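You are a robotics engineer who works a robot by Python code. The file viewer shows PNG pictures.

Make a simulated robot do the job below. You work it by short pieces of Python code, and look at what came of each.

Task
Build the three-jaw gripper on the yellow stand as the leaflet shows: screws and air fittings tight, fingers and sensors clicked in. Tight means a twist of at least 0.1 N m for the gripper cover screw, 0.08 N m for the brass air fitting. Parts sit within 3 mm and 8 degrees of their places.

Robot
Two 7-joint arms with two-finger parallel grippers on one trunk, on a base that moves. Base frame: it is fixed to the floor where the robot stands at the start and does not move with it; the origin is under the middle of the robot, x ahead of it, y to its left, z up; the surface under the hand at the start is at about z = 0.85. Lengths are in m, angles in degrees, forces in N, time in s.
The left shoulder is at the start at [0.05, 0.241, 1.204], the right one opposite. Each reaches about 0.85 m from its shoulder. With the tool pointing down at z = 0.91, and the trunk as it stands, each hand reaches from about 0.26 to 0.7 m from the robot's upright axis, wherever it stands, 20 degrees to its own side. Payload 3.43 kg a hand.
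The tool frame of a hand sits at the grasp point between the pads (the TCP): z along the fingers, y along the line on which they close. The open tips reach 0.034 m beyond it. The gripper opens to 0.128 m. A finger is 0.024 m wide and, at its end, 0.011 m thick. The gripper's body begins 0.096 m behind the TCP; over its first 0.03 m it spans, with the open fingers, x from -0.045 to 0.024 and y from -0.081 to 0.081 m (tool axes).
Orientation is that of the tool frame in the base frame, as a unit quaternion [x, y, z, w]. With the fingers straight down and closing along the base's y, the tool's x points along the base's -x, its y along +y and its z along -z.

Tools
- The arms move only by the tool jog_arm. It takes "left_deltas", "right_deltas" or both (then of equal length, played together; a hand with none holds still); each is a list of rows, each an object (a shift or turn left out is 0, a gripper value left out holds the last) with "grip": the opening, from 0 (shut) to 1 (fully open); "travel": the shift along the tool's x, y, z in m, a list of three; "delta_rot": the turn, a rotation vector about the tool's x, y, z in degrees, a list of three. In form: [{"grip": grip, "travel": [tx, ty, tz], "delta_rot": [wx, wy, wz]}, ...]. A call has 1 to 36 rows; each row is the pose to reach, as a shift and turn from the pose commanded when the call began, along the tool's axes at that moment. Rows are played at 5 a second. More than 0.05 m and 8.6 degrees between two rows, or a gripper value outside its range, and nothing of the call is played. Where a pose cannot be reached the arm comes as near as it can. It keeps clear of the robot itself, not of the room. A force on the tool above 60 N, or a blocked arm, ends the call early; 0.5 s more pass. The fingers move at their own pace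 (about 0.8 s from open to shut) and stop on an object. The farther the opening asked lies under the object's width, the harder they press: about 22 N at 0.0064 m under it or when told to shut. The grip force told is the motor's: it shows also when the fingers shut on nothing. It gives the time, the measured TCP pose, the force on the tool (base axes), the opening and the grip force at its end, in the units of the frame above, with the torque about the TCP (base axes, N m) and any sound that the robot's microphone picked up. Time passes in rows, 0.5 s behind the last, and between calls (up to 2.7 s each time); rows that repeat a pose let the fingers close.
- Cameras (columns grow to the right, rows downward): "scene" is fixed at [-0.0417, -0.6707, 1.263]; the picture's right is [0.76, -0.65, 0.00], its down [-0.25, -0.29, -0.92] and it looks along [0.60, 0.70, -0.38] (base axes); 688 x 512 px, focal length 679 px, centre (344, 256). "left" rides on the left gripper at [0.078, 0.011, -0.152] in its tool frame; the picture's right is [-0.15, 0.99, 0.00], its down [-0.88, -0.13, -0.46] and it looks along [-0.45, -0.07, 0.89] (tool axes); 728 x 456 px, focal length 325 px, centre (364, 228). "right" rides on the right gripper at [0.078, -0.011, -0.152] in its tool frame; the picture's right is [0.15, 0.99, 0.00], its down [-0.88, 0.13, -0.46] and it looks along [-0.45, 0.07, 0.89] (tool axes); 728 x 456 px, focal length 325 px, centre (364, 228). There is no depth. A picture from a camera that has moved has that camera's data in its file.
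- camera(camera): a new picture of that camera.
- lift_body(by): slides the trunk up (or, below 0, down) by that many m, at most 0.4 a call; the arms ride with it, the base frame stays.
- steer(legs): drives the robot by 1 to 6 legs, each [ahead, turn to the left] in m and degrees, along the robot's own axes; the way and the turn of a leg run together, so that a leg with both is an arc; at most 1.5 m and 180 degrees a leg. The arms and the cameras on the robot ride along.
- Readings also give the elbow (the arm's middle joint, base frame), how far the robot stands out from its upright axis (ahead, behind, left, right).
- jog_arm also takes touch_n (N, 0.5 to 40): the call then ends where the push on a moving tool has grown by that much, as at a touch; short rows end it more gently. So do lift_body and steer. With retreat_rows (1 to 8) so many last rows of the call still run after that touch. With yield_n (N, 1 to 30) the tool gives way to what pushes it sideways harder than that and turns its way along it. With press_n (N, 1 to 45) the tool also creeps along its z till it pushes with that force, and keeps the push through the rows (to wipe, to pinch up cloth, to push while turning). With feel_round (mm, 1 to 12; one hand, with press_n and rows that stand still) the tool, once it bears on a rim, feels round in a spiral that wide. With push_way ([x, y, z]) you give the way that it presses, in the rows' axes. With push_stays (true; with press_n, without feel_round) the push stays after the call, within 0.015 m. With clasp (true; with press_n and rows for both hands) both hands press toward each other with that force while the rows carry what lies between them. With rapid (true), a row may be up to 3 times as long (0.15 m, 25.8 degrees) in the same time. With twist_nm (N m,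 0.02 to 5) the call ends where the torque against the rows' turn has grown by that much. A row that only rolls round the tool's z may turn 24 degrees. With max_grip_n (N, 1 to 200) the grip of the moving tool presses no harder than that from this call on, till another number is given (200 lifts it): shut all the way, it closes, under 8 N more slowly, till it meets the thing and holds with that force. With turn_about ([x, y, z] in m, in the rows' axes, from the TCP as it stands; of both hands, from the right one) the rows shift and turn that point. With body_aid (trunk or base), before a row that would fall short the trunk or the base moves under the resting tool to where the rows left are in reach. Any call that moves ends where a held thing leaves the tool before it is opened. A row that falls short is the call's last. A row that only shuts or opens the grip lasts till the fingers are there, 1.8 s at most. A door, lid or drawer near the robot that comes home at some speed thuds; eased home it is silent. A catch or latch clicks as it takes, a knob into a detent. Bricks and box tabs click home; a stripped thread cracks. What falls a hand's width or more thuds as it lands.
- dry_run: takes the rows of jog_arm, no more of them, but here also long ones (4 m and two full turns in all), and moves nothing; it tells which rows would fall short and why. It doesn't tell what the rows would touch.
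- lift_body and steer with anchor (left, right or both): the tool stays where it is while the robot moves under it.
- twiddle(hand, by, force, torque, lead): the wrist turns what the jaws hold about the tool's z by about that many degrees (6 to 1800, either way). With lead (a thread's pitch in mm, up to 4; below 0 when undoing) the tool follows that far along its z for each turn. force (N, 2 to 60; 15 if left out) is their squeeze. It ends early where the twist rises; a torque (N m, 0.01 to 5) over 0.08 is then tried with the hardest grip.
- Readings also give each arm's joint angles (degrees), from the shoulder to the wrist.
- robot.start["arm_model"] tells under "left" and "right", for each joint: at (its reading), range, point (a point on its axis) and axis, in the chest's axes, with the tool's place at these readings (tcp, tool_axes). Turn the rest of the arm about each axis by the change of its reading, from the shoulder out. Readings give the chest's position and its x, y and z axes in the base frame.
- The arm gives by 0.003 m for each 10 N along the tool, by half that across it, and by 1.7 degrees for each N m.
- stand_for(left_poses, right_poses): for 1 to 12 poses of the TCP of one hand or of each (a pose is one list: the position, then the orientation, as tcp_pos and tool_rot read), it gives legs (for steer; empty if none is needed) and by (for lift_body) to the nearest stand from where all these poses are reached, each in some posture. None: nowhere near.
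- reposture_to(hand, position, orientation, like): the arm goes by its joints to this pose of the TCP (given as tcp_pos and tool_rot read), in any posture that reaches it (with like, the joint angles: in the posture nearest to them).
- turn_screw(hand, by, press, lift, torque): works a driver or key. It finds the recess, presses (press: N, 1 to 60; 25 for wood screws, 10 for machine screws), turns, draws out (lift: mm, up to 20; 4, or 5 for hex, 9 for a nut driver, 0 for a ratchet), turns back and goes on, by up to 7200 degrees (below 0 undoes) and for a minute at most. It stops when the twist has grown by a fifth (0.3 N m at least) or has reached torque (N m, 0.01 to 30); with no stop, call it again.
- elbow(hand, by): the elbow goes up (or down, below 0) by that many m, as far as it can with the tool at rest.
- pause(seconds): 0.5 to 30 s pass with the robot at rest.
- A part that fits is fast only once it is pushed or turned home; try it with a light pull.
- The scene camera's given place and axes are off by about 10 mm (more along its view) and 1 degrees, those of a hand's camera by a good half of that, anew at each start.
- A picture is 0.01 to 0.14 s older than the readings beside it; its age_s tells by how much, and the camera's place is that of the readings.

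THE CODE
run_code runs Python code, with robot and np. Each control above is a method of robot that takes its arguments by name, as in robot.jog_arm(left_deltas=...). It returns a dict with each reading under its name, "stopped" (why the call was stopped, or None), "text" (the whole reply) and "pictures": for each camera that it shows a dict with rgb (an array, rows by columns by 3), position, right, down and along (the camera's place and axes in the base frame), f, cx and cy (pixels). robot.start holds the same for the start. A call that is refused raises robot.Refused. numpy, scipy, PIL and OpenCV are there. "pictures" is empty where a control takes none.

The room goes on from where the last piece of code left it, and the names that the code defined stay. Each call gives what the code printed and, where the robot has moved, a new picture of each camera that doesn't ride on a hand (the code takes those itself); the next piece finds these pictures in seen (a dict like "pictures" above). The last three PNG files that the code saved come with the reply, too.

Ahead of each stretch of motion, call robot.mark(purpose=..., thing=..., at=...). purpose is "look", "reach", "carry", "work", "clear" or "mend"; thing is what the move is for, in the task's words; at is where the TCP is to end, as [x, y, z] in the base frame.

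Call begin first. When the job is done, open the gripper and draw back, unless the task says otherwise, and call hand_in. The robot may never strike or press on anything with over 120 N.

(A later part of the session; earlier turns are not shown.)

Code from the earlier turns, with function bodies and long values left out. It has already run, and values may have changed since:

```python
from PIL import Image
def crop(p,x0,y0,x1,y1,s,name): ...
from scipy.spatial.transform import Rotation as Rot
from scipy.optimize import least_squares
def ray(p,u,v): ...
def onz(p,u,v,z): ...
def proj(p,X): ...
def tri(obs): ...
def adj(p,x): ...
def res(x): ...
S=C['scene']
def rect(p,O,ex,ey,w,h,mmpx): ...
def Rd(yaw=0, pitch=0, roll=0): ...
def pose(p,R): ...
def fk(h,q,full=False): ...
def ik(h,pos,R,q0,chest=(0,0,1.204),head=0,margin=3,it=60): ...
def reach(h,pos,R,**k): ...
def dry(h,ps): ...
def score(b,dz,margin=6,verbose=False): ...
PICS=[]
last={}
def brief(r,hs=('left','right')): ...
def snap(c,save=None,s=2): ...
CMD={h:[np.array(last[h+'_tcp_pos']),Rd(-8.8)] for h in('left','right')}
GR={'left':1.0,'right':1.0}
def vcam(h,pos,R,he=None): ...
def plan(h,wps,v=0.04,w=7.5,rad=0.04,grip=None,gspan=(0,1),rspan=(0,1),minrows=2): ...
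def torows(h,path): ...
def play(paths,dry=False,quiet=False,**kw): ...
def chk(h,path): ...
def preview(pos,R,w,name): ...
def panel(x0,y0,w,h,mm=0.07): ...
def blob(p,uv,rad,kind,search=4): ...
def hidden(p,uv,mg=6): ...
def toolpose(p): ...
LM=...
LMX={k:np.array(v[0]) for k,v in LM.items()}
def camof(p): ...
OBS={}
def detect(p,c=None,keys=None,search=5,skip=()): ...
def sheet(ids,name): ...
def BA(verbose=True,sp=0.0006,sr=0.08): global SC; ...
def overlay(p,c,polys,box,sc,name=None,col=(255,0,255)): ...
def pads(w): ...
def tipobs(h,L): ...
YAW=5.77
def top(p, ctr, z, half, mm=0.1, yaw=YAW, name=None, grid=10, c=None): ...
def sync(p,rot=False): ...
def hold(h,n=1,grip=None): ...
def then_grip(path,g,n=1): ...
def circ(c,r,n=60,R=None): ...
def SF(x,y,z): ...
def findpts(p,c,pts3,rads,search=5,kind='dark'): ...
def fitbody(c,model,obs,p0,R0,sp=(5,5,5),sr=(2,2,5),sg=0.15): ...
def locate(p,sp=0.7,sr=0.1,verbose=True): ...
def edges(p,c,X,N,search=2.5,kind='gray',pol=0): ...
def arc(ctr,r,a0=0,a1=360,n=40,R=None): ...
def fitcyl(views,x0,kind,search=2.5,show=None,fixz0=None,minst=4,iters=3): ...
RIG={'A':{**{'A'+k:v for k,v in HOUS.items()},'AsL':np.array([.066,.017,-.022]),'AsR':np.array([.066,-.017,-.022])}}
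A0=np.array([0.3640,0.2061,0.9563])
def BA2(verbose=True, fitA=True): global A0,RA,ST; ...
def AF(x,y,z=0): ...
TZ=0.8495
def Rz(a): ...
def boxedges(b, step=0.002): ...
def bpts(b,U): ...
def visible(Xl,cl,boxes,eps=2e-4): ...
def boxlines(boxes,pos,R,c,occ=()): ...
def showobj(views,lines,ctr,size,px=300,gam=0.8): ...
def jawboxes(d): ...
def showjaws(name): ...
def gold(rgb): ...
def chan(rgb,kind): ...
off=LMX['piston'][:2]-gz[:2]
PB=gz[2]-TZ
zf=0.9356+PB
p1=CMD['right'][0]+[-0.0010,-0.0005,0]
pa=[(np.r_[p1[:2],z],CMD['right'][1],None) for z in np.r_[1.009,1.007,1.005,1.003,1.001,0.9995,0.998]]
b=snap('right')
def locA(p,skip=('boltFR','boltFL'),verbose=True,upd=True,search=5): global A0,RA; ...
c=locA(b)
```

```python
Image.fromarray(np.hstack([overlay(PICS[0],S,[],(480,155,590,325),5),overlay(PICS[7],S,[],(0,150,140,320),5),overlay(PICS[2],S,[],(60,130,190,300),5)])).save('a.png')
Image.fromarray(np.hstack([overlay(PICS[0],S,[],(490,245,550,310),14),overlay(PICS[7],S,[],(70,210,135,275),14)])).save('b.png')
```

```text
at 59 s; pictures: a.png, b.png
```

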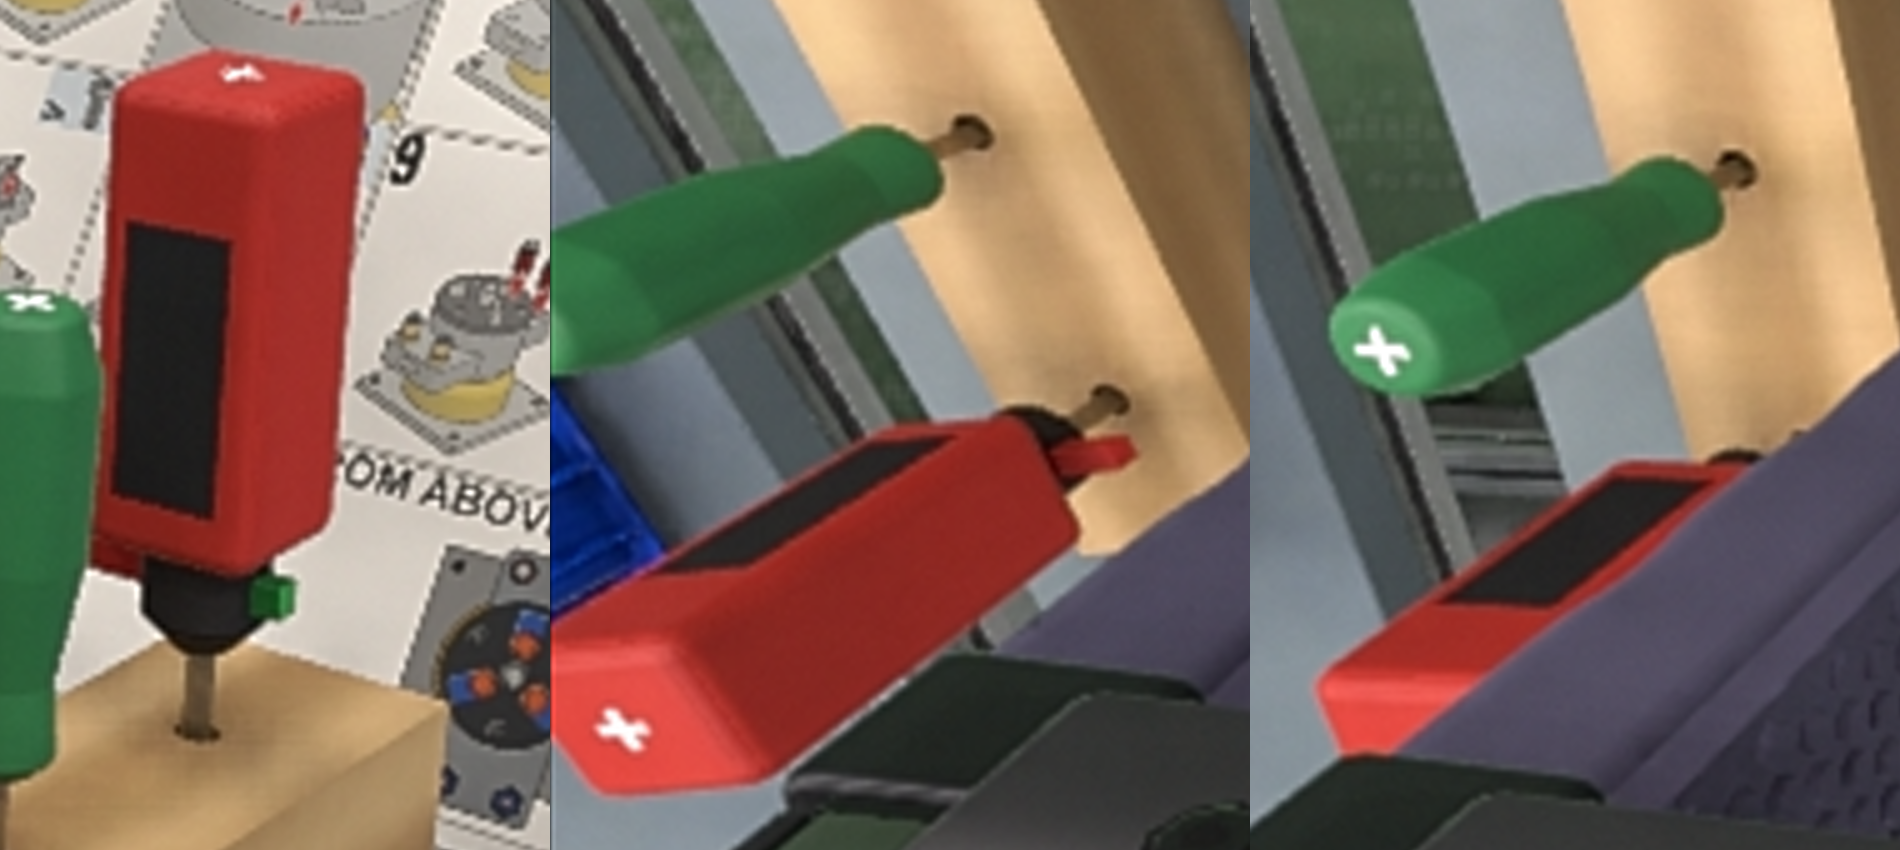

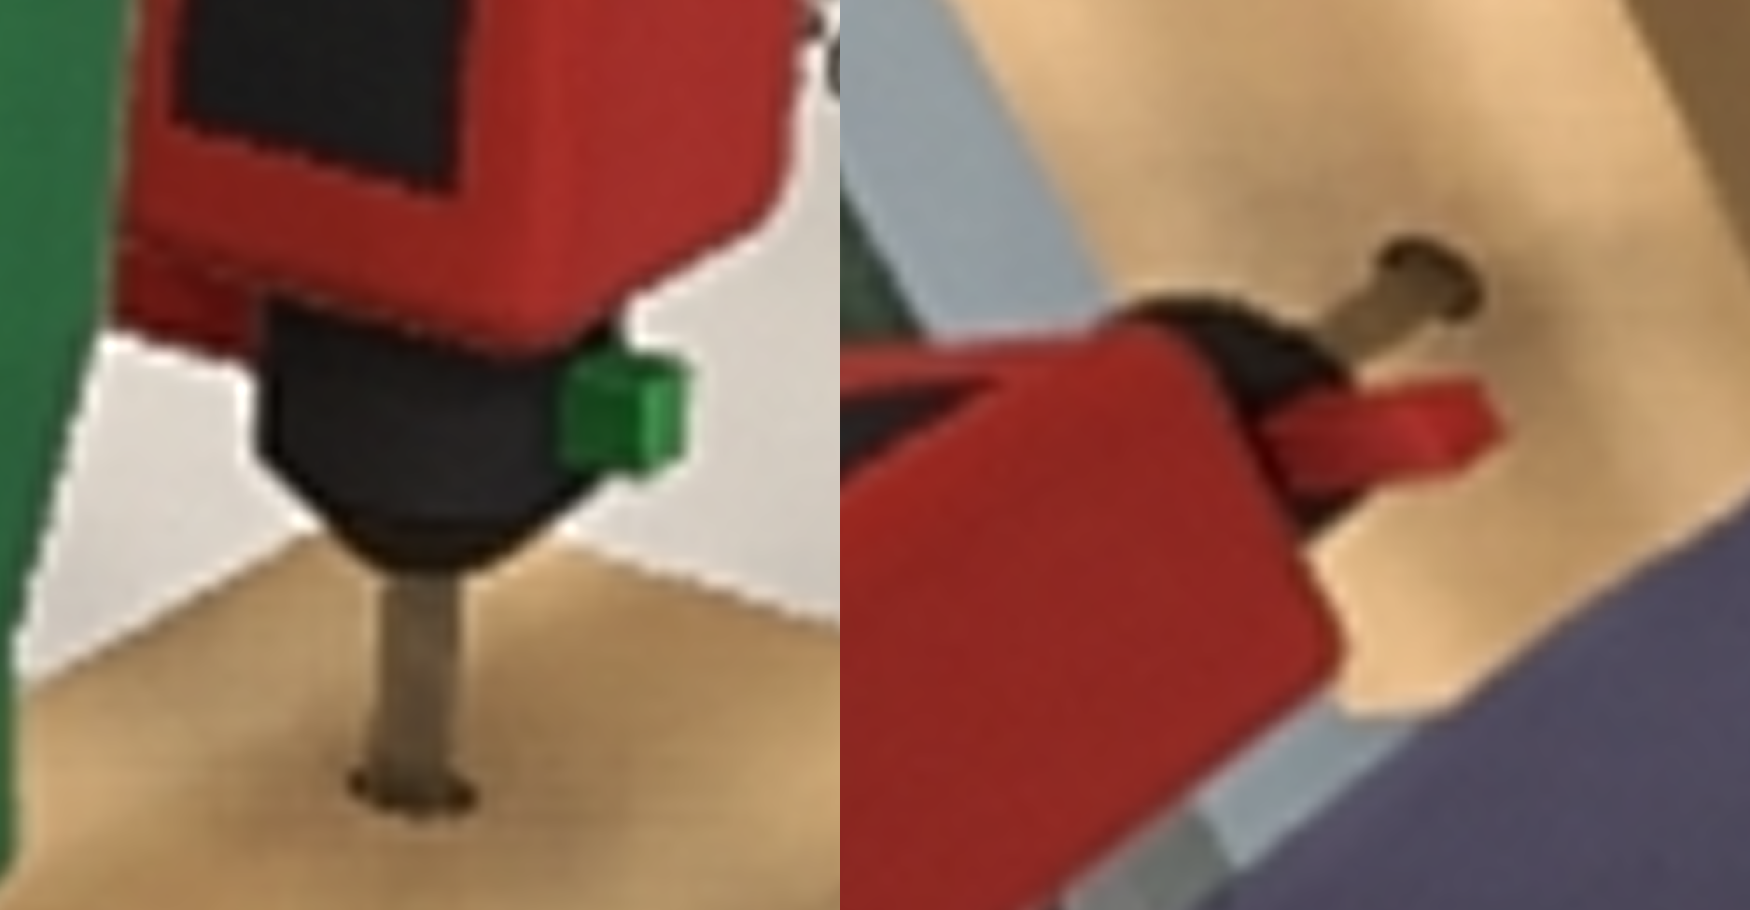

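```python
LM.pop('or2');LM.pop('trL')
sync(b);CMD['right'][0]-=[0.0005,0.001,0.0]
tp=np.array([*LMX['rdrv'][:2],1.15]);print(LMX['rdrv'])
pa=plan('right',[CMD['right'][0]+[0,0,0.09],[0.45,-0.02,1.15],tp],v=0.045,rad=0.06,grip=0.07/0.128,gspan=(0.3,1))
chk('right',pa)
robot.mark(purpose='clear',thing='piston',at=list(tp))
r=play({'right':pa});bd=snap('right','b.png')
JD=np.array([0.0205,0.0105,0.0077,0.013,0.0075,0.0048,0.0365])
JP={'L':[0.4953,0.3123,5.8],'M':[0.5142,0.2377,185.8],'R':[0.5324,0.1446,-80]}
sync(PICS[22]);CMD['left'][0]=toolpose(PICS[22])[0]
g=np.array([*JP['L'][:2],TZ+0.0365+0.034+0.02])
pa=plan('left',[g+[0,0,0.06],(g,Rd(5.8))],v=0.04,rad=0.04)
robot.mark(purpose='reach',thing='base jaw',at=[g[0],g[1],0.903])
r=play({'left':pa});a=snap('left','a.png');detect(a);c=locate(a)
Image.fromarray(np.vstack([showobj([a,PICS[22],PICS[25]],lambda c:boxlines(jawboxes(JD),np.r_[v[:2],TZ],Rz(v[2]),c),np.r_[v[:2],TZ+.017],.028,px=500) for k,v in JP.items()])).save('c.png')
```

```text
[ 0.5459 -0.2443  1.0753]
ik worst mm 0.1 min [  97.   -1.  -90.   52.   91. -111.    3.] max [106.  38. -78.  98. 107. -89.  84.] end [ 106.   35.  -83.   52.   91. -111.    3.]
t=62.6 stop=None
 right: p=[0.5455, -0.2437, 1.1495] q=[-0.051, 0.999, 0.001, -0.003] F=[0.4, 0.2, -0.2] T=[0.0, 0.02, -0.03] w=0.0702 g=0.1 j=[110.4, 34.8, -92.9, 51.5, 97.9, -107.5, 2.9]
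 right joints allow a turn about the tool's z of: [170.0, -170.0] | stops so far: 1
  err mm [-0.4  0.6 -0.5] deg [0.1  0.35 0.07]
t=64.2 stop=None
 left: p=[0.4926, 0.3127, 0.9398] q=[-0.049, 0.999, 0.0, 0.001] F=[-0.1, 0.1, -1.0] T=[0.0, 0.0, 0.0] w=0.03 g=0.1 j=[79.1, 47.4, -82.2, 107.5, 82.8, -92.0, 74.1]
 left joints allow a turn about the tool's z of: [240.0, -100.0] | stops so far: 1
  err mm [-2.7  0.4 -0.2] deg [ 0.01 -0.11 -0.18]
 loc 30 [0.4929 0.3124 0.9389] d [-0.07 -0.23 -1.    0.06  0.07  0.11] vs cmd mm [-2.4  0.1 -1.1] deg [ 0.14  0.02 -0.05] {'boltFL': 0.4, 'c0': 0.4, 'c1': 0.2, 'c2': 0.3, 'AsL': 0.1, 'AsR': 0.1}
at 64 s; pictures: scene, b.png, a.png, c.png
```

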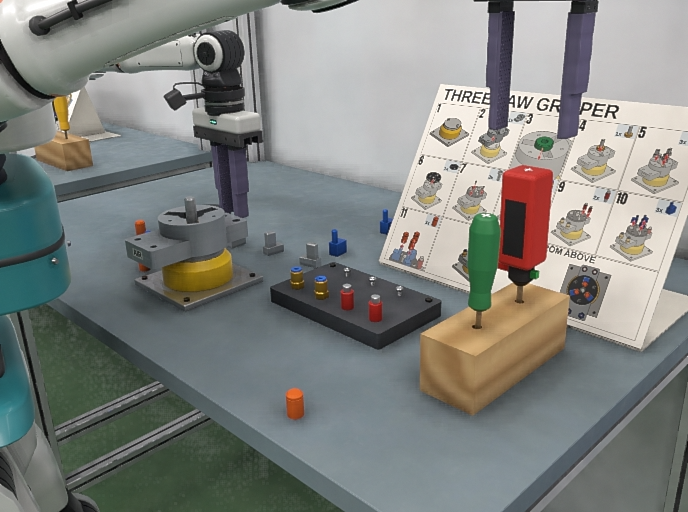

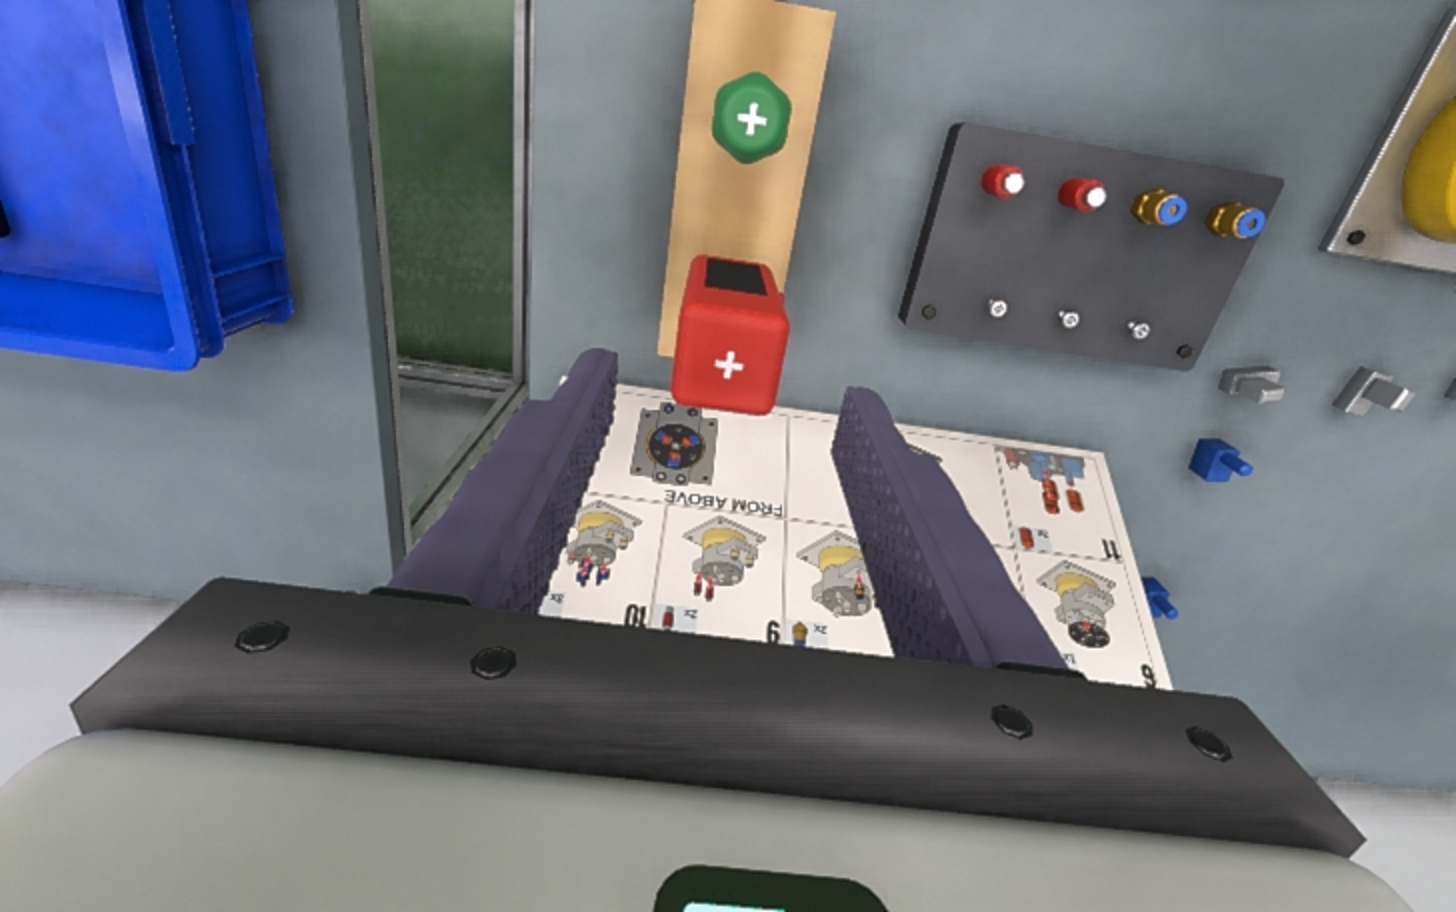

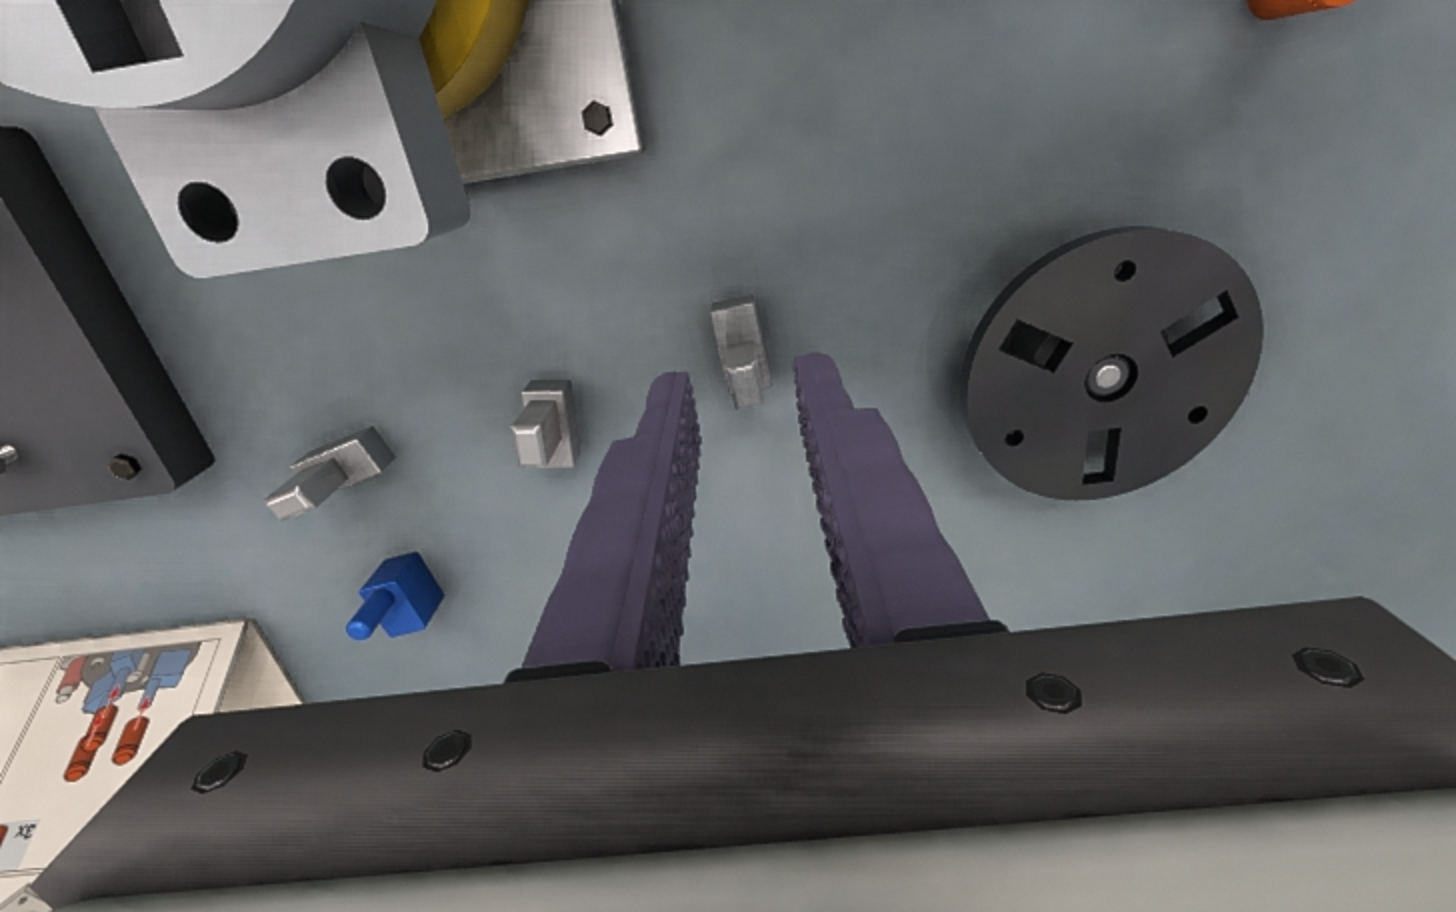

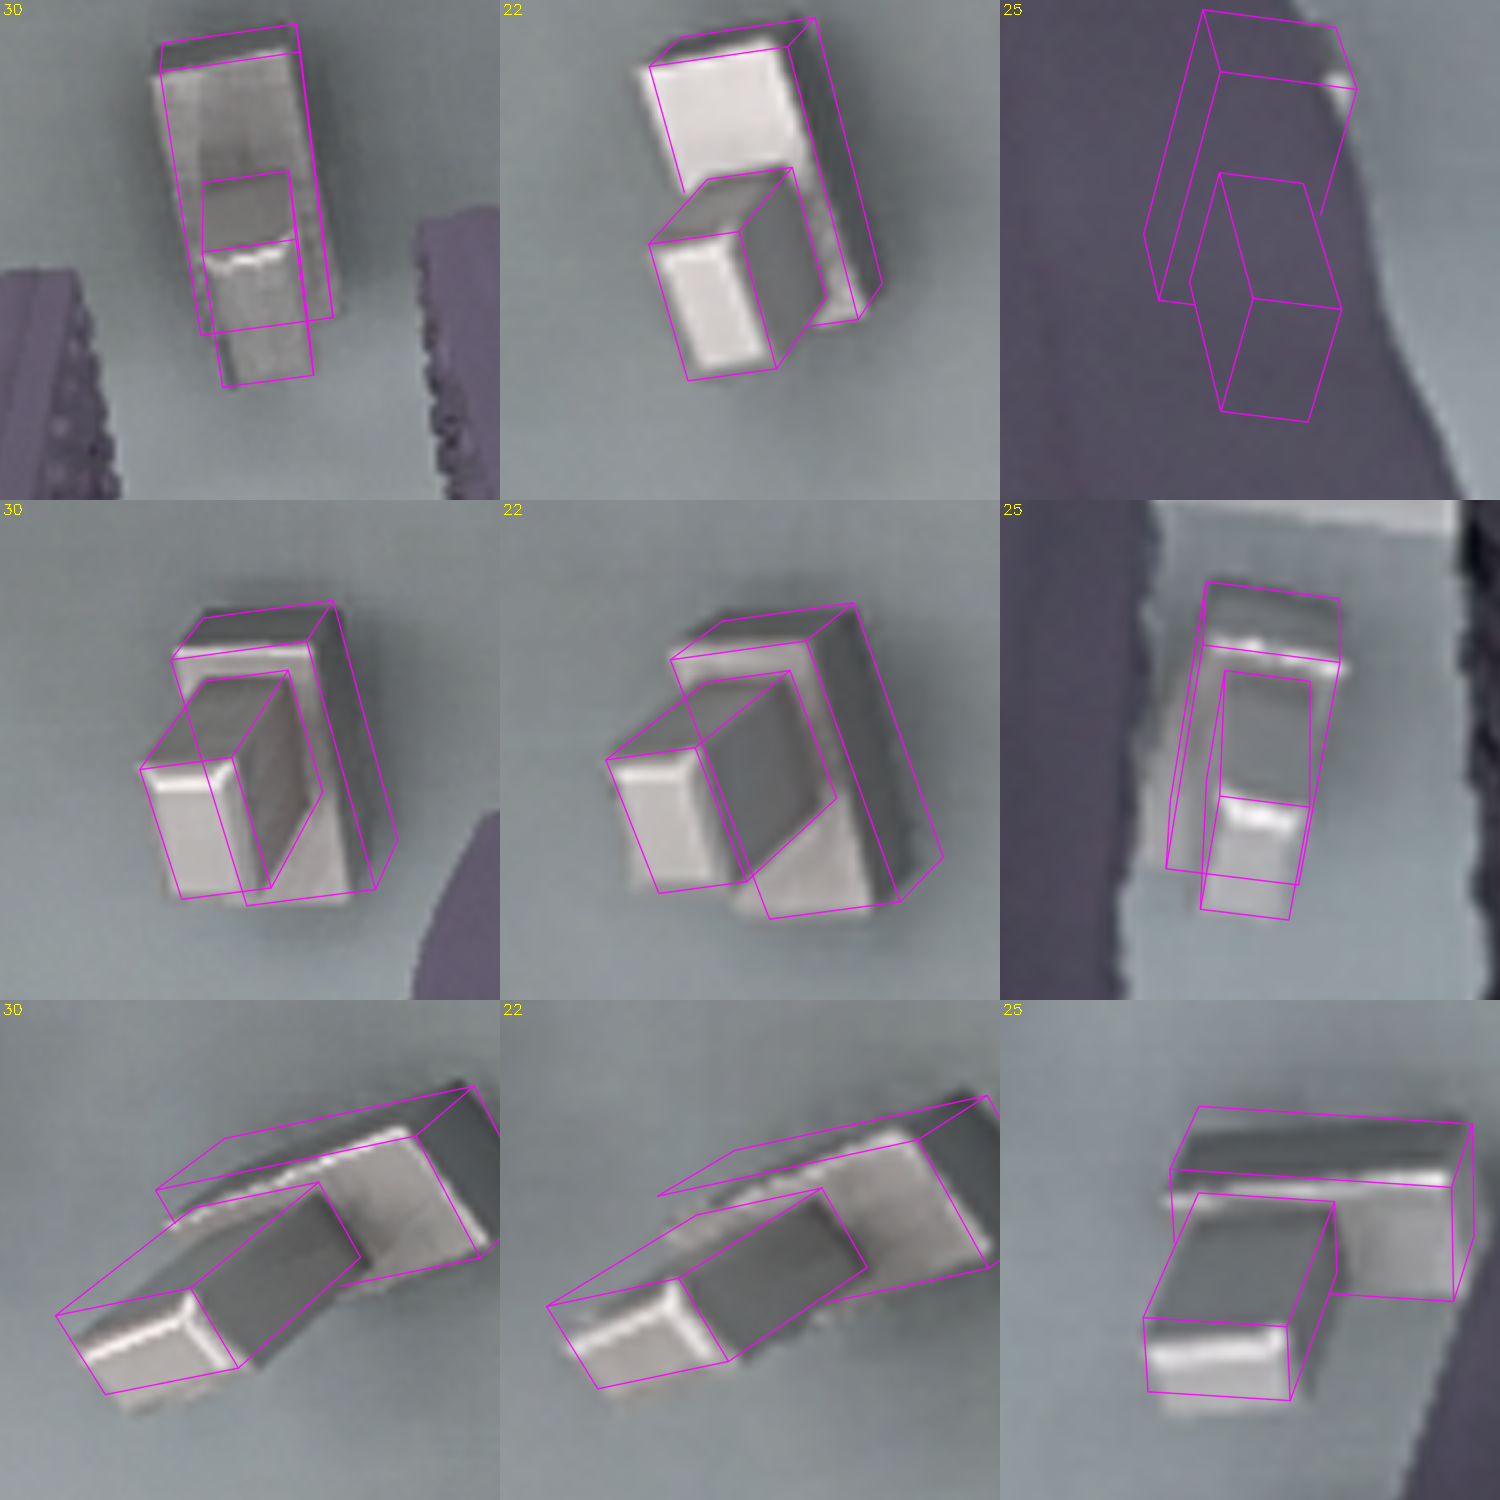

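```python
def fitbox(views,boxes,pos,R,kind='gray',search=2.5,iters=3,sp=(3,3,0.01),sr=(0.01,0.01,10),minst=3,occ=(),silonly=False,pol=0,verbose=True,mg=2):
    pos=np.array(pos,float);p0=pos.copy();R0=R;x=np.zeros(6)
    UT=[boxedges(b,0.0012) for b in boxes];Xl=np.vstack([bpts(b,u) for b,(u,t) in zip(boxes,UT)]);Tl=np.vstack([t for u,t in UT])
    Ol=np.vstack([(u*2-1)*(1-np.abs(t)) for u,t in UT])
    g=lambda x:(p0+x[:3]/1000,Rot.from_rotvec(np.radians(x[3:]))*R0)
    for it in range(iters):
        pos,R=g(x);D=[]
        for p in views:
            c=camof(p);cl=R.inv().apply(c['position']-pos);v=visible(Xl,cl,list(boxes)+list(occ))
            if silonly:
                f_=((cl-Xl)*Ol>0).sum(1);v&=(f_==1)
                d=Xl-cl;v&=visible(Xl+d/np.linalg.norm(d,axis=1)[:,None]*1e-4,cl+2*0,[]) & visible(Xl,Xl+d*0.5,[np.array(b)+np.array([-1,1]*3)*0 for b in boxes],eps=3e-4)
            X=pos+R.apply(Xl[v]);uv,n,st=edges(p,c,X,(R.apply(Ol[v]),R.apply(Tl[v])),search if it==0 else 1.3,kind,pol)
            m=(st>minst)&~np.array([hidden(p,u,mg) for u in uv]);D.append((c,Xl[v][m],uv[m],n[m]))
        def f(x):
            pos,R=g(x);return np.concatenate([((proj(c,pos+R.apply(X))-uv)*n).sum(1)/0.4 for c,X,uv,n in D if len(X)]+[x[:3]/sp,x[3:]/sr])
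        s=least_squares(f,x,loss='cauchy',f_scale=1.);x=s.x
    pos,R=g(x)
    if verbose:print('  box',pos,'rot',np.round(R.as_euler('ZYX',degrees=True),1),'n',len(s.fun)-6,'med px',round(float(np.median(np.abs(s.fun[:-6]))*.4),2))
    return pos,R
JP['M'][2]=181;JP['R']=[0.534,0.1446,-72]
for k,ids in {'L':[30,22,7,12],'M':[30,22,7,25],'R':[30,22,7,25,29]}.items():
    pos,R=fitbox([PICS[i] for i in ids],jawboxes(JD),np.r_[JP[k][:2],TZ],Rz(JP[k][2]));JP[k]=[pos[0],pos[1],R.as_euler('ZYX',degrees=True)[0]]
Image.fromarray(np.vstack([showobj([a,PICS[22],PICS[7]],lambda c:boxlines(jawboxes(JD),np.r_[v[:2],TZ],Rz(v[2]),c),np.r_[v[:2],TZ+.017],.028,px=400) for k,v in JP.items()])).save('c.png')
sync(a);JG=0.0185+0.034  # TCP over the jaw's sole
g=np.r_[JP['L'][:2],TZ+JG]
r=play({'left':then_grip(plan('left',[(g,Rd(5.8))],v=0.025),0.0)})
a1=snap('left');detect(a1);c=locate(a1)
pos,R=fitbox([a1],jawboxes(JD),np.r_[JP['L'][:2],TZ],Rz(5.8),mg=0)
Image.fromarray(np.hstack([showobj([a1],lambda c:boxlines(jawboxes(JD),pos,R,c),pos+[0,0,.017],.028,px=700),showobj([a1],lambda c:[],pos+[0,0,.017],.028,px=700)])).save('a.png')
```

```text
box [0.4951 0.3124 0.8495] rot [9.9 0.  0. ] n 710 med px 0.29
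  box [0.5141 0.2372 0.8495] rot [178.8  -0.    0. ] n 789 med px 0.29
  box [0.5343 0.1455 0.8495] rot [-70.4   0.   -0. ] n 822 med px 0.3
t=65.7 stop=None
 left: p=[0.4959, 0.3121, 0.9023] q=[-0.049, 0.999, -0.001, 0.0] F=[0.4, -0.1, -0.1] T=[-0.01, -0.02, 0.05] w=0.0094 g=21.7 j=[75.3, 46.6, -83.9, 105.6, 79.1, -88.3, 73.1]
 left joints allow a turn about the tool's z of: [240.0, -100.0] | stops so far: 1
  err mm [ 0.8 -0.3  0.3] deg [-0.11 -0.01 -0.18]
 loc 31 [0.496  0.312  0.9025] d [ 0.34 -0.23 -0.19  0.09  0.09  0.08] vs cmd mm [ 0.9 -0.4  0.5] deg [ 0.04  0.1  -0.07] {'boltFL': 0.4, 'c0': 0.5, 'c1': 0.3, 'c2': 0.3, 'AsL': 0.2}
  box [0.4953 0.3118 0.8495] rot [ 6.3  0.  -0. ] n 114 med px 0.2
at 66 s; pictures: scene, c.png, a.png
```

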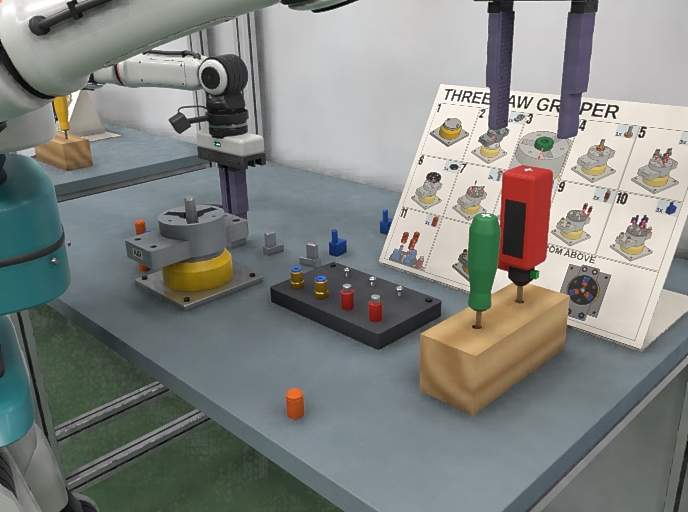

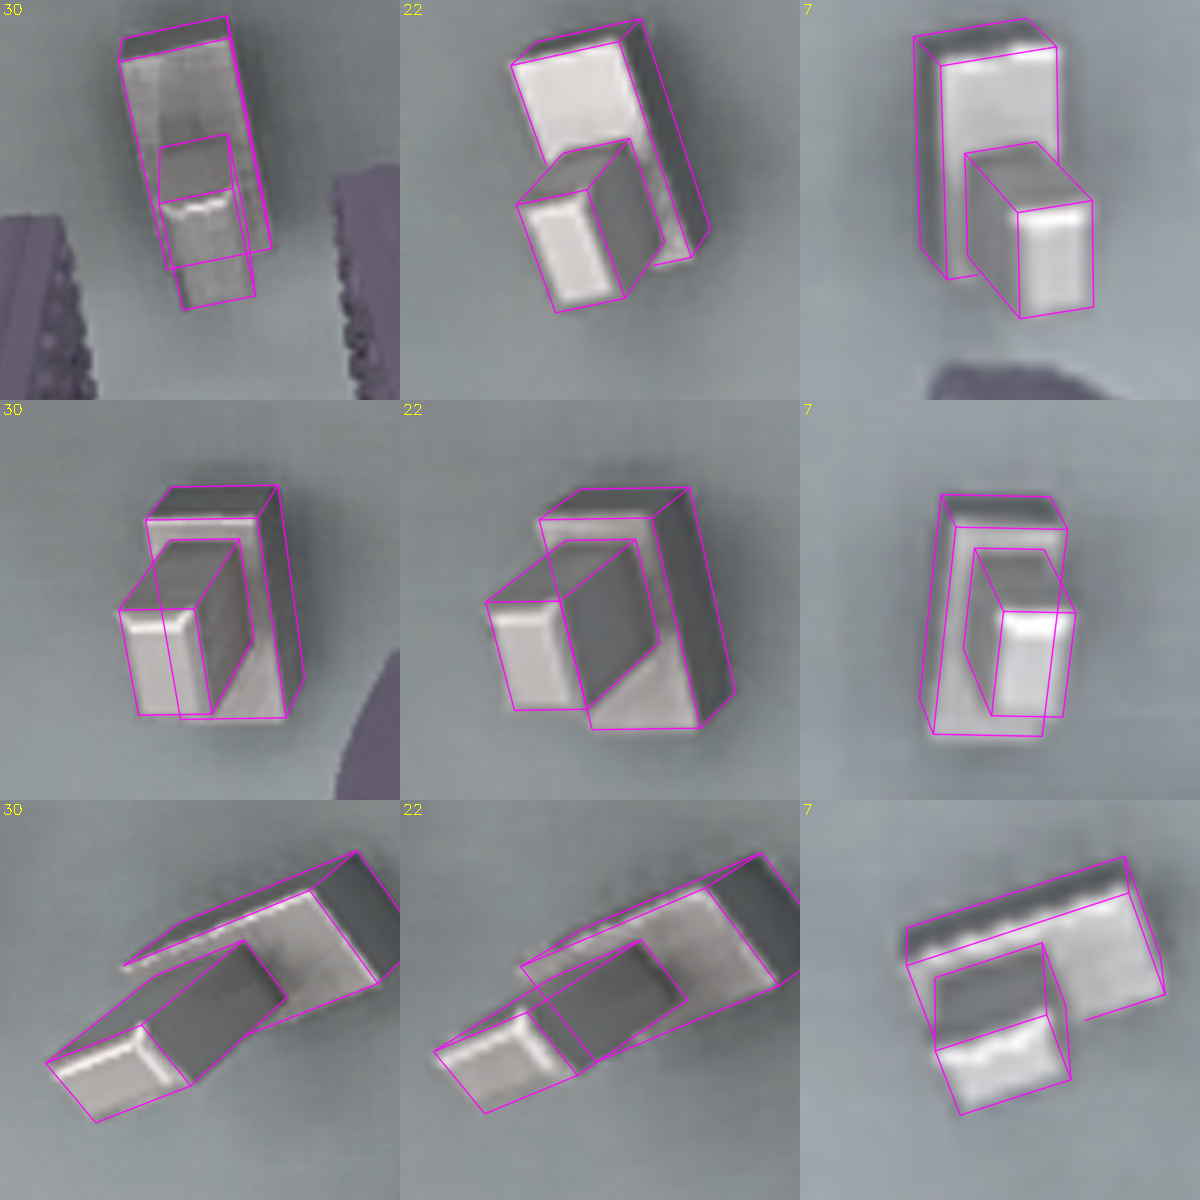

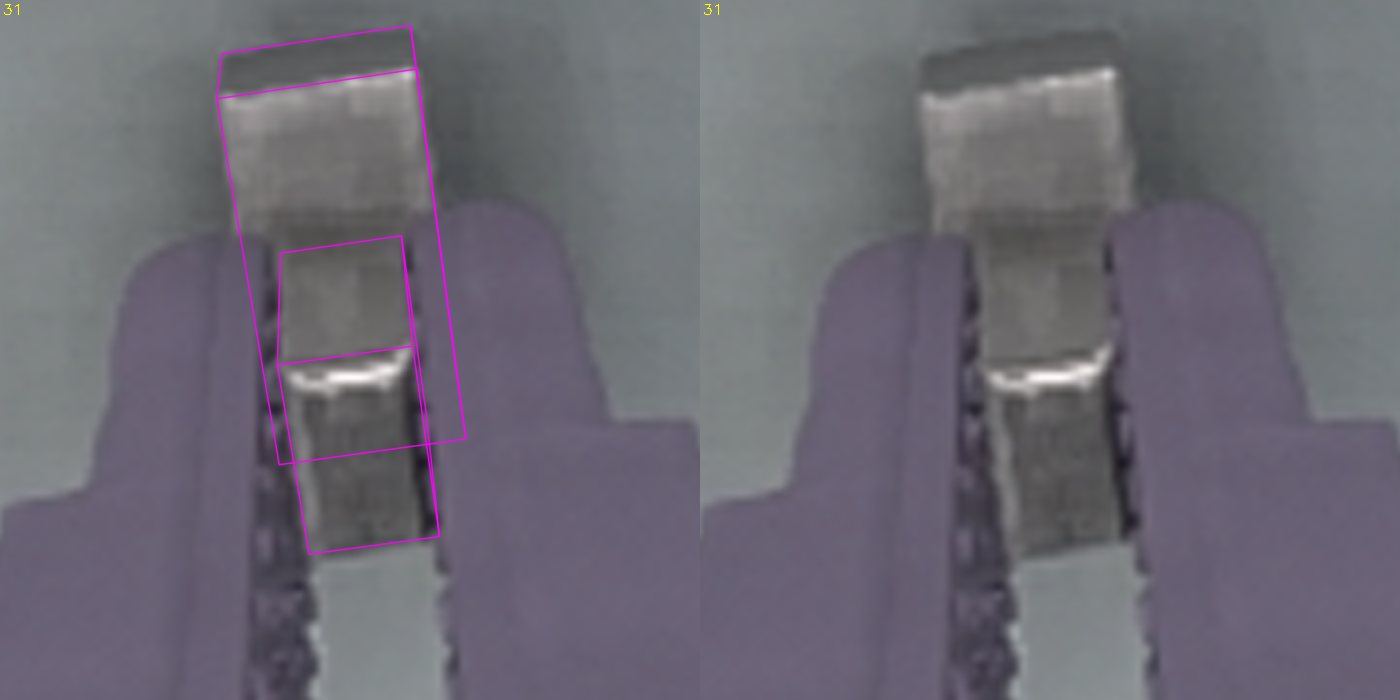

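```python
def inhand(p,pos,R):
    t,Rt=p['fit'];return Rt.inv().apply(pos-t),Rt.inv()*R
def partpose(p,ih):
    t,Rt=p['fit'];return t+Rt.apply(ih[0]),Rt*ih[1]
def tcp_for(ih,pos,Rt): return np.array(pos)-Rt.apply(ih[0])
def hyaw(R): x=R.apply([-1,0,0]);return np.degrees(np.arctan2(x[1],x[0]))
def slotlines(z=0):
    return [np.array([A0+(RA*Rz(an)).apply([x/1000,y/1000,z/1000]) for x,y in((16.3,8.2),(42,8.2),(42,-8.2),(16.3,-8.2))]) for an in(0,120,240)]
def gam(p,g=0.7):return dict(rgb=np.uint8(255*(p['rgb']/255.)**g))
def look(h,skip=('boltFR','boltFL'),search=4):
    p=snap(h);detect(p,skip=skip,search=search);c=locate(p)
    o=OBS[p['id']];bad=[k for k in o if np.linalg.norm(proj(c,LMX[k])-o[k])>1.0]
    if bad:
        for k in bad:o.pop(k)
        c=locate(p)
    return p,c
def rel(pos,R,an):
    F=RA*Rz(an);print('  in slot frame mm',np.round(F.inv().apply(pos-A0)*1000,2),'rot',np.round((F.inv()*R).as_euler('ZYX',degrees=True),2))
IH=inhand(a1,pos,R);print(IH[0]*1000)
def jaw_over(an,Rt,via=None,rspan=(0.1,0.85)):
    F=RA*Rz(an);tp=tcp_for(IH,A0+F.apply([0.032,0,0.006]),Rt)
    p0=CMD['left'][0];zt=A0[2]+0.04-IH[0][2]*-1
    w=[np.r_[p0[:2],zt]]+([np.r_[via,zt]] if via is not None else [])+[np.r_[tp[:2]+F.apply([0.004,0,0])[:2],zt],(tp,Rt)]
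    pa=plan('left',w,v=0.04,rad=0.04,rspan=rspan);chk('left',pa)
    robot.mark(purpose='carry',thing='base jaw',at=list(tp-[0,0,0.019]))
    play({'left':pa})
def jaw_see(an,name='a.png'):
    a,c=look('left');pos,R=partpose(a,IH);rel(pos,R,an)
    pos2,R2=fitbox([a],jawboxes(JD),pos,R,search=1.5,mg=0,sp=(1,1,.01),sr=(.01,.01,2));rel(pos2,R2,an)
    Image.fromarray(np.hstack([overlay(gam(a),c,L,(300,120,450,280),6) for L in(slotlines()+boxlines(jawboxes(JD),pos,R,c),[])])).save(name)
    return a,pos,R
sync(a1)
jaw_over(0,Rd(YAW));a,pos,R=jaw_see(0)
```

```text
[ 0.6502 -0.1538 52.9538]
ik worst mm 0.0 min [  77.   31.  -83.  106.   80. -104.   73.] max [ 91.  47. -75. 118.  98. -90. 102.] end [  88.   31.  -78.  118.   94. -100.  102.]
t=68.1 stop=None
 left: p=[0.3953, 0.21, 1.0153] q=[-0.049, 0.999, -0.001, 0.0] F=[-0.7, 0.1, -0.3] T=[0.0, -0.03, -0.02] w=0.0094 g=21.9 j=[91.3, 31.9, -82.5, 118.4, 94.9, -96.7, 101.3]
 left joints allow a turn about the tool's z of: [270.0, -70.0] | stops so far: 1
  err mm [-0.3  0.5 -3.1] deg [-0.11 -0.01 -0.15]
 loc 32 [0.3957 0.2105 1.0167] d [-0.04  0.33  0.72  0.19  0.14  0.06] vs cmd mm [ 0.   1.  -1.7] deg [ 0.13  0.14 -0.04] {'boltNR': 0.2, 'boltNL': 0.1, 'or1': 0.3, 'c0': 0.2, 'c1': 0.2, 'c2': 0.1, 'trR': 0.1, 'Ah0': 0.0, 'Ah1': 0.1, 'Ah2': 0.1}
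  in slot frame mm [32.02  1.15  4.27] rot [0.48 0.03 0.1 ]
  box [0.3949 0.2103 0.9637] rot [4.2 0.  0.1] n 111 med px 0.29
  in slot frame mm [32.05  0.99  4.27] rot [-1.64  0.03  0.1 ]
at 68 s; pictures: scene, a.png
```

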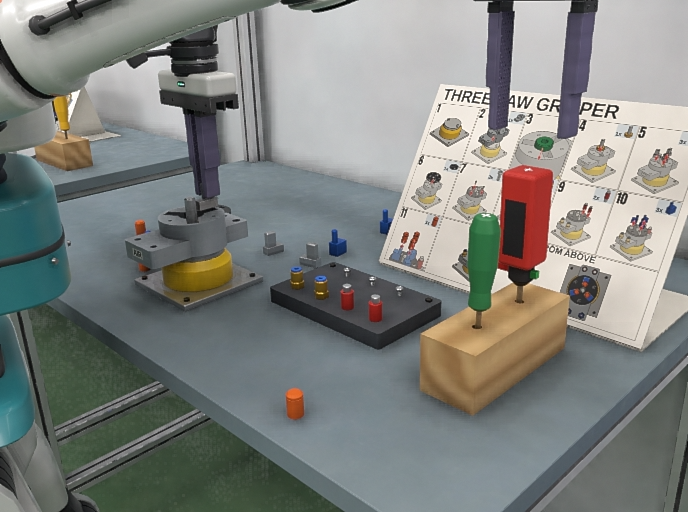

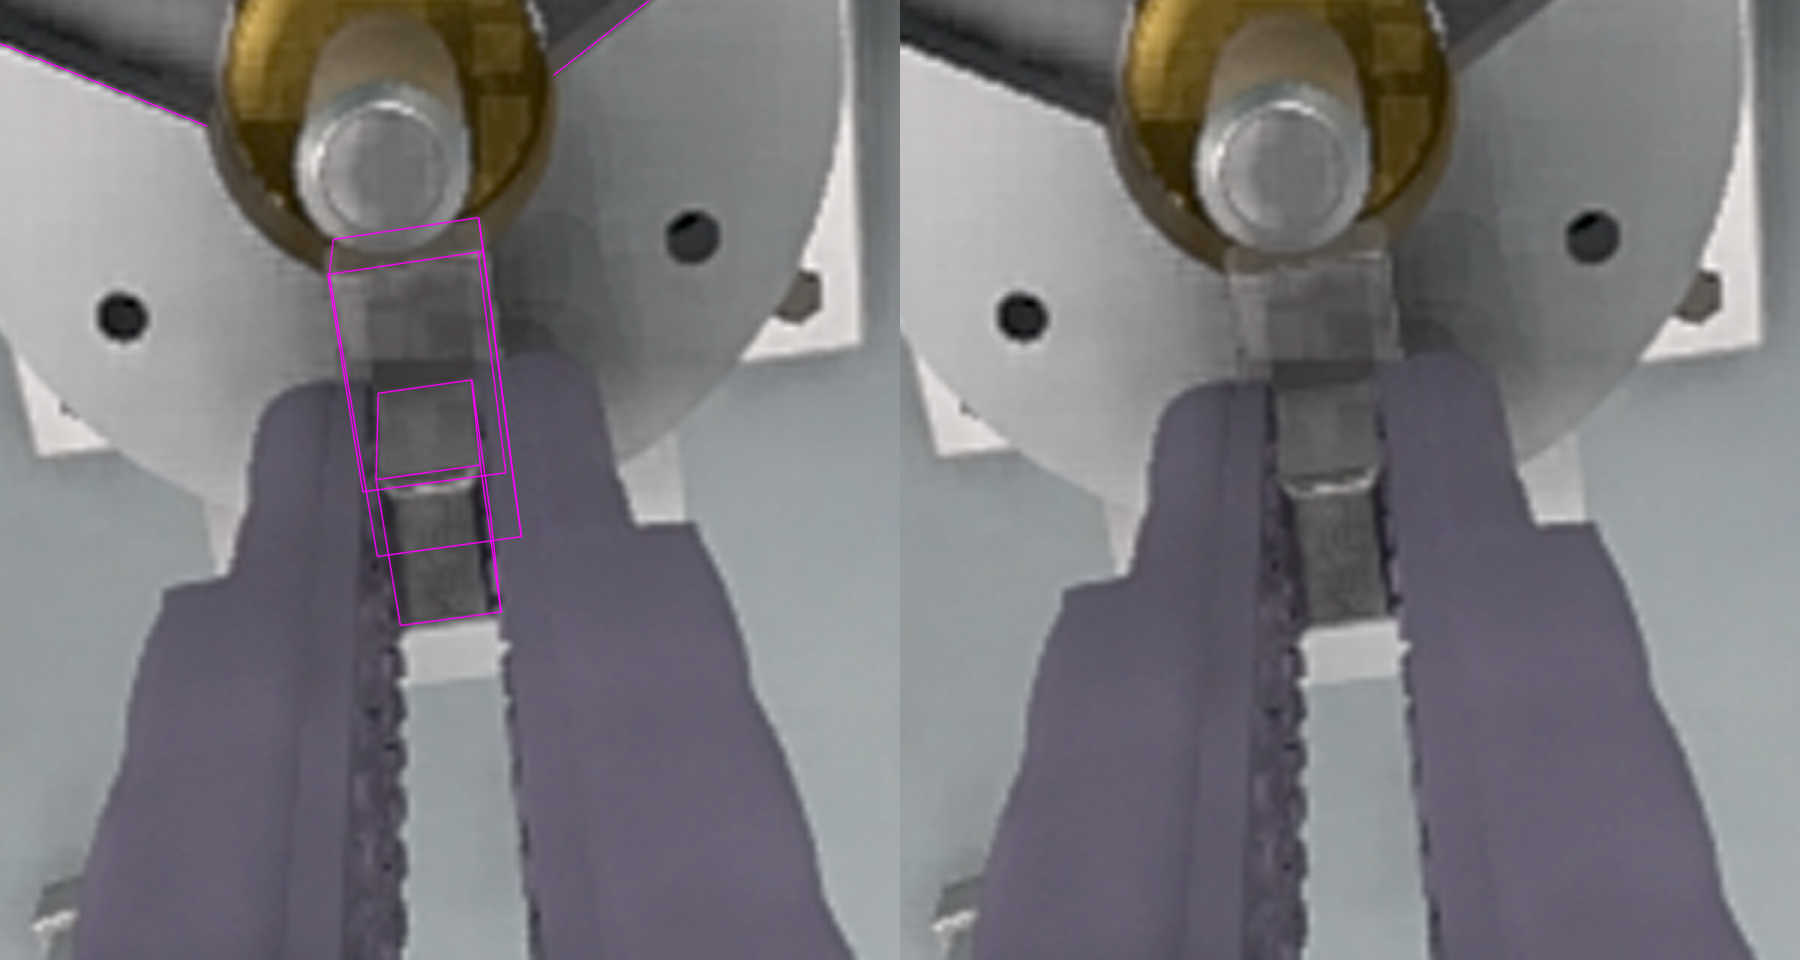

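```python
def play(paths,dry=False,quiet=False,**kw):
    n=max(len(p) for p in paths.values())
    paths={h:list(p)+[p[-1]]*(n-len(p)) for h,p in paths.items()}
    if dry:
        r=robot.dry_run(**{h+'_deltas':torows(h,p[:36]) for h,p in paths.items()});print(n,'rows:',r['text']);return r
    for i in range(0,n,36):
        r=robot.jog_arm(**{h+'_deltas':torows(h,p[i:i+36]) for h,p in paths.items()},**kw)
        for h,p in paths.items():
            seg=p[i:i+36]
            for a_ in seg:
                if a_[2] is not None:GR[h]=a_[2]
            m=np.array(r[h+'_tcp_pos'])
            if r['stopped'] or kw.get('press_n'):
                e=seg[-1][0].copy()
                if r['stopped'] and 'row\'s line' not in r['stopped'] or kw.get('feel_round'): e=m
                else: e[2]=m[2]
                CMD[h]=[e,seg[-1][1]]
            else: CMD[h]=[seg[-1][0].copy(),seg[-1][1]]
        if r['stopped']:break
    if not quiet: brief(r,tuple(paths))
    else: last.update({k:v for k,v in r.items() if k not in('pictures','text')})
    return r
def brief(r,hs=('left','right')):
    last.update({k:v for k,v in r.items() if k not in('pictures','text')})
    s=f"t={r.get('time_s')} stop={r.get('stopped')}"
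    for h in hs:
        if h+'_tcp_pos' in r:
            s+=f"\n {h}: p={r[h+'_tcp_pos']} F={r[h+'_ft_force']} T={r[h+'_torque']} w={r[h+'_gripper_width']} g={r[h+'_finger_force']} j={r[h+'_joint angles']}"
    known=('time_s','left_','right_','trunk travel','robot x','stands out','chest ','stops so far','left joints allow','right joints allow','stopped in')
    ex=[l for l in r['text'].split('\n') if not l.startswith(known)]
    if ex:s+='\n '+' | '.join(ex)
    print(s)
def lower(p,d,depth,touch=5,step=0.003,comp=0.0004,Rn=None,first=0.0005,**kw):
    """from picture p: shift by d (xy), then go down by depth"""
    h=p['cam'];sync(p);d=np.array([d[0],d[1],0.]);n=np.linalg.norm(d)
    d2=d+(d/n*min(comp,n) if n>1e-5 else 0)
    Rn=Rn or CMD[h][1];p1=CMD[h][0]+d2
    zs=np.r_[first,np.linspace(first,depth,int(np.ceil((depth-first)/step))+1)[1:]]
    print('  shift mm',np.round(d*1000,2))
    return play({h:[(p1-[0,0,z],Rn,None) for z in zs]},touch_n=touch,**kw)
def jaw_in(a,pos,an):
    F=RA*Rz(an);d=A0+F.apply([0.0302,0,0])-pos
    r=lower(a,d,pos[2]-A0[2]+0.0135+0.002,touch=7)
    return jaw_see(an)
a,pos,R=jaw_in(a,pos,0)
```

```text
shift mm [-1.7  -1.33  0.  ]
t=69.7 stop=stopped in row 5 (left hand): the force on the tool changed by as much as was asked; the commanded pose now lies on the row's line, as far along as the tool got
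 left: p=[0.3959, 0.2083, 1.0129] F=[0.3, 0.3, 0.0] T=[-0.01, -0.04, 0.0] w=0.0094 g=22.1 j=[90.8, 31.4, -82.8, 118.2, 94.2, -96.4, 101.5]
 loc 33 [0.3957 0.2077 1.0124] d [-0.39 -0.42 -0.34  0.06  0.11  0.09] vs cmd mm [ 2.  -1.2 -0.5] deg [ 0.12  0.07 -0.04] {'boltNR': 0.4, 'boltNL': 0.1, 'or1': 0.3, 'c0': 0.2, 'c1': 0.2, 'c2': 0.1, 'trR': 0.2, 'Ah0': 0.1, 'Ah1': 0.1, 'Ah2': 0.2}
  in slot frame mm [31.8  -1.67 -0.01] rot [ 0.49 -0.04  0.08]
  box [0.3949 0.2075 0.9594] rot [ 4.3 -0.   0.1] n 116 med px 0.33
  in slot frame mm [31.76 -1.79 -0.01] rot [-1.59 -0.04  0.08]
at 70 s; pictures: scene, a.png
```

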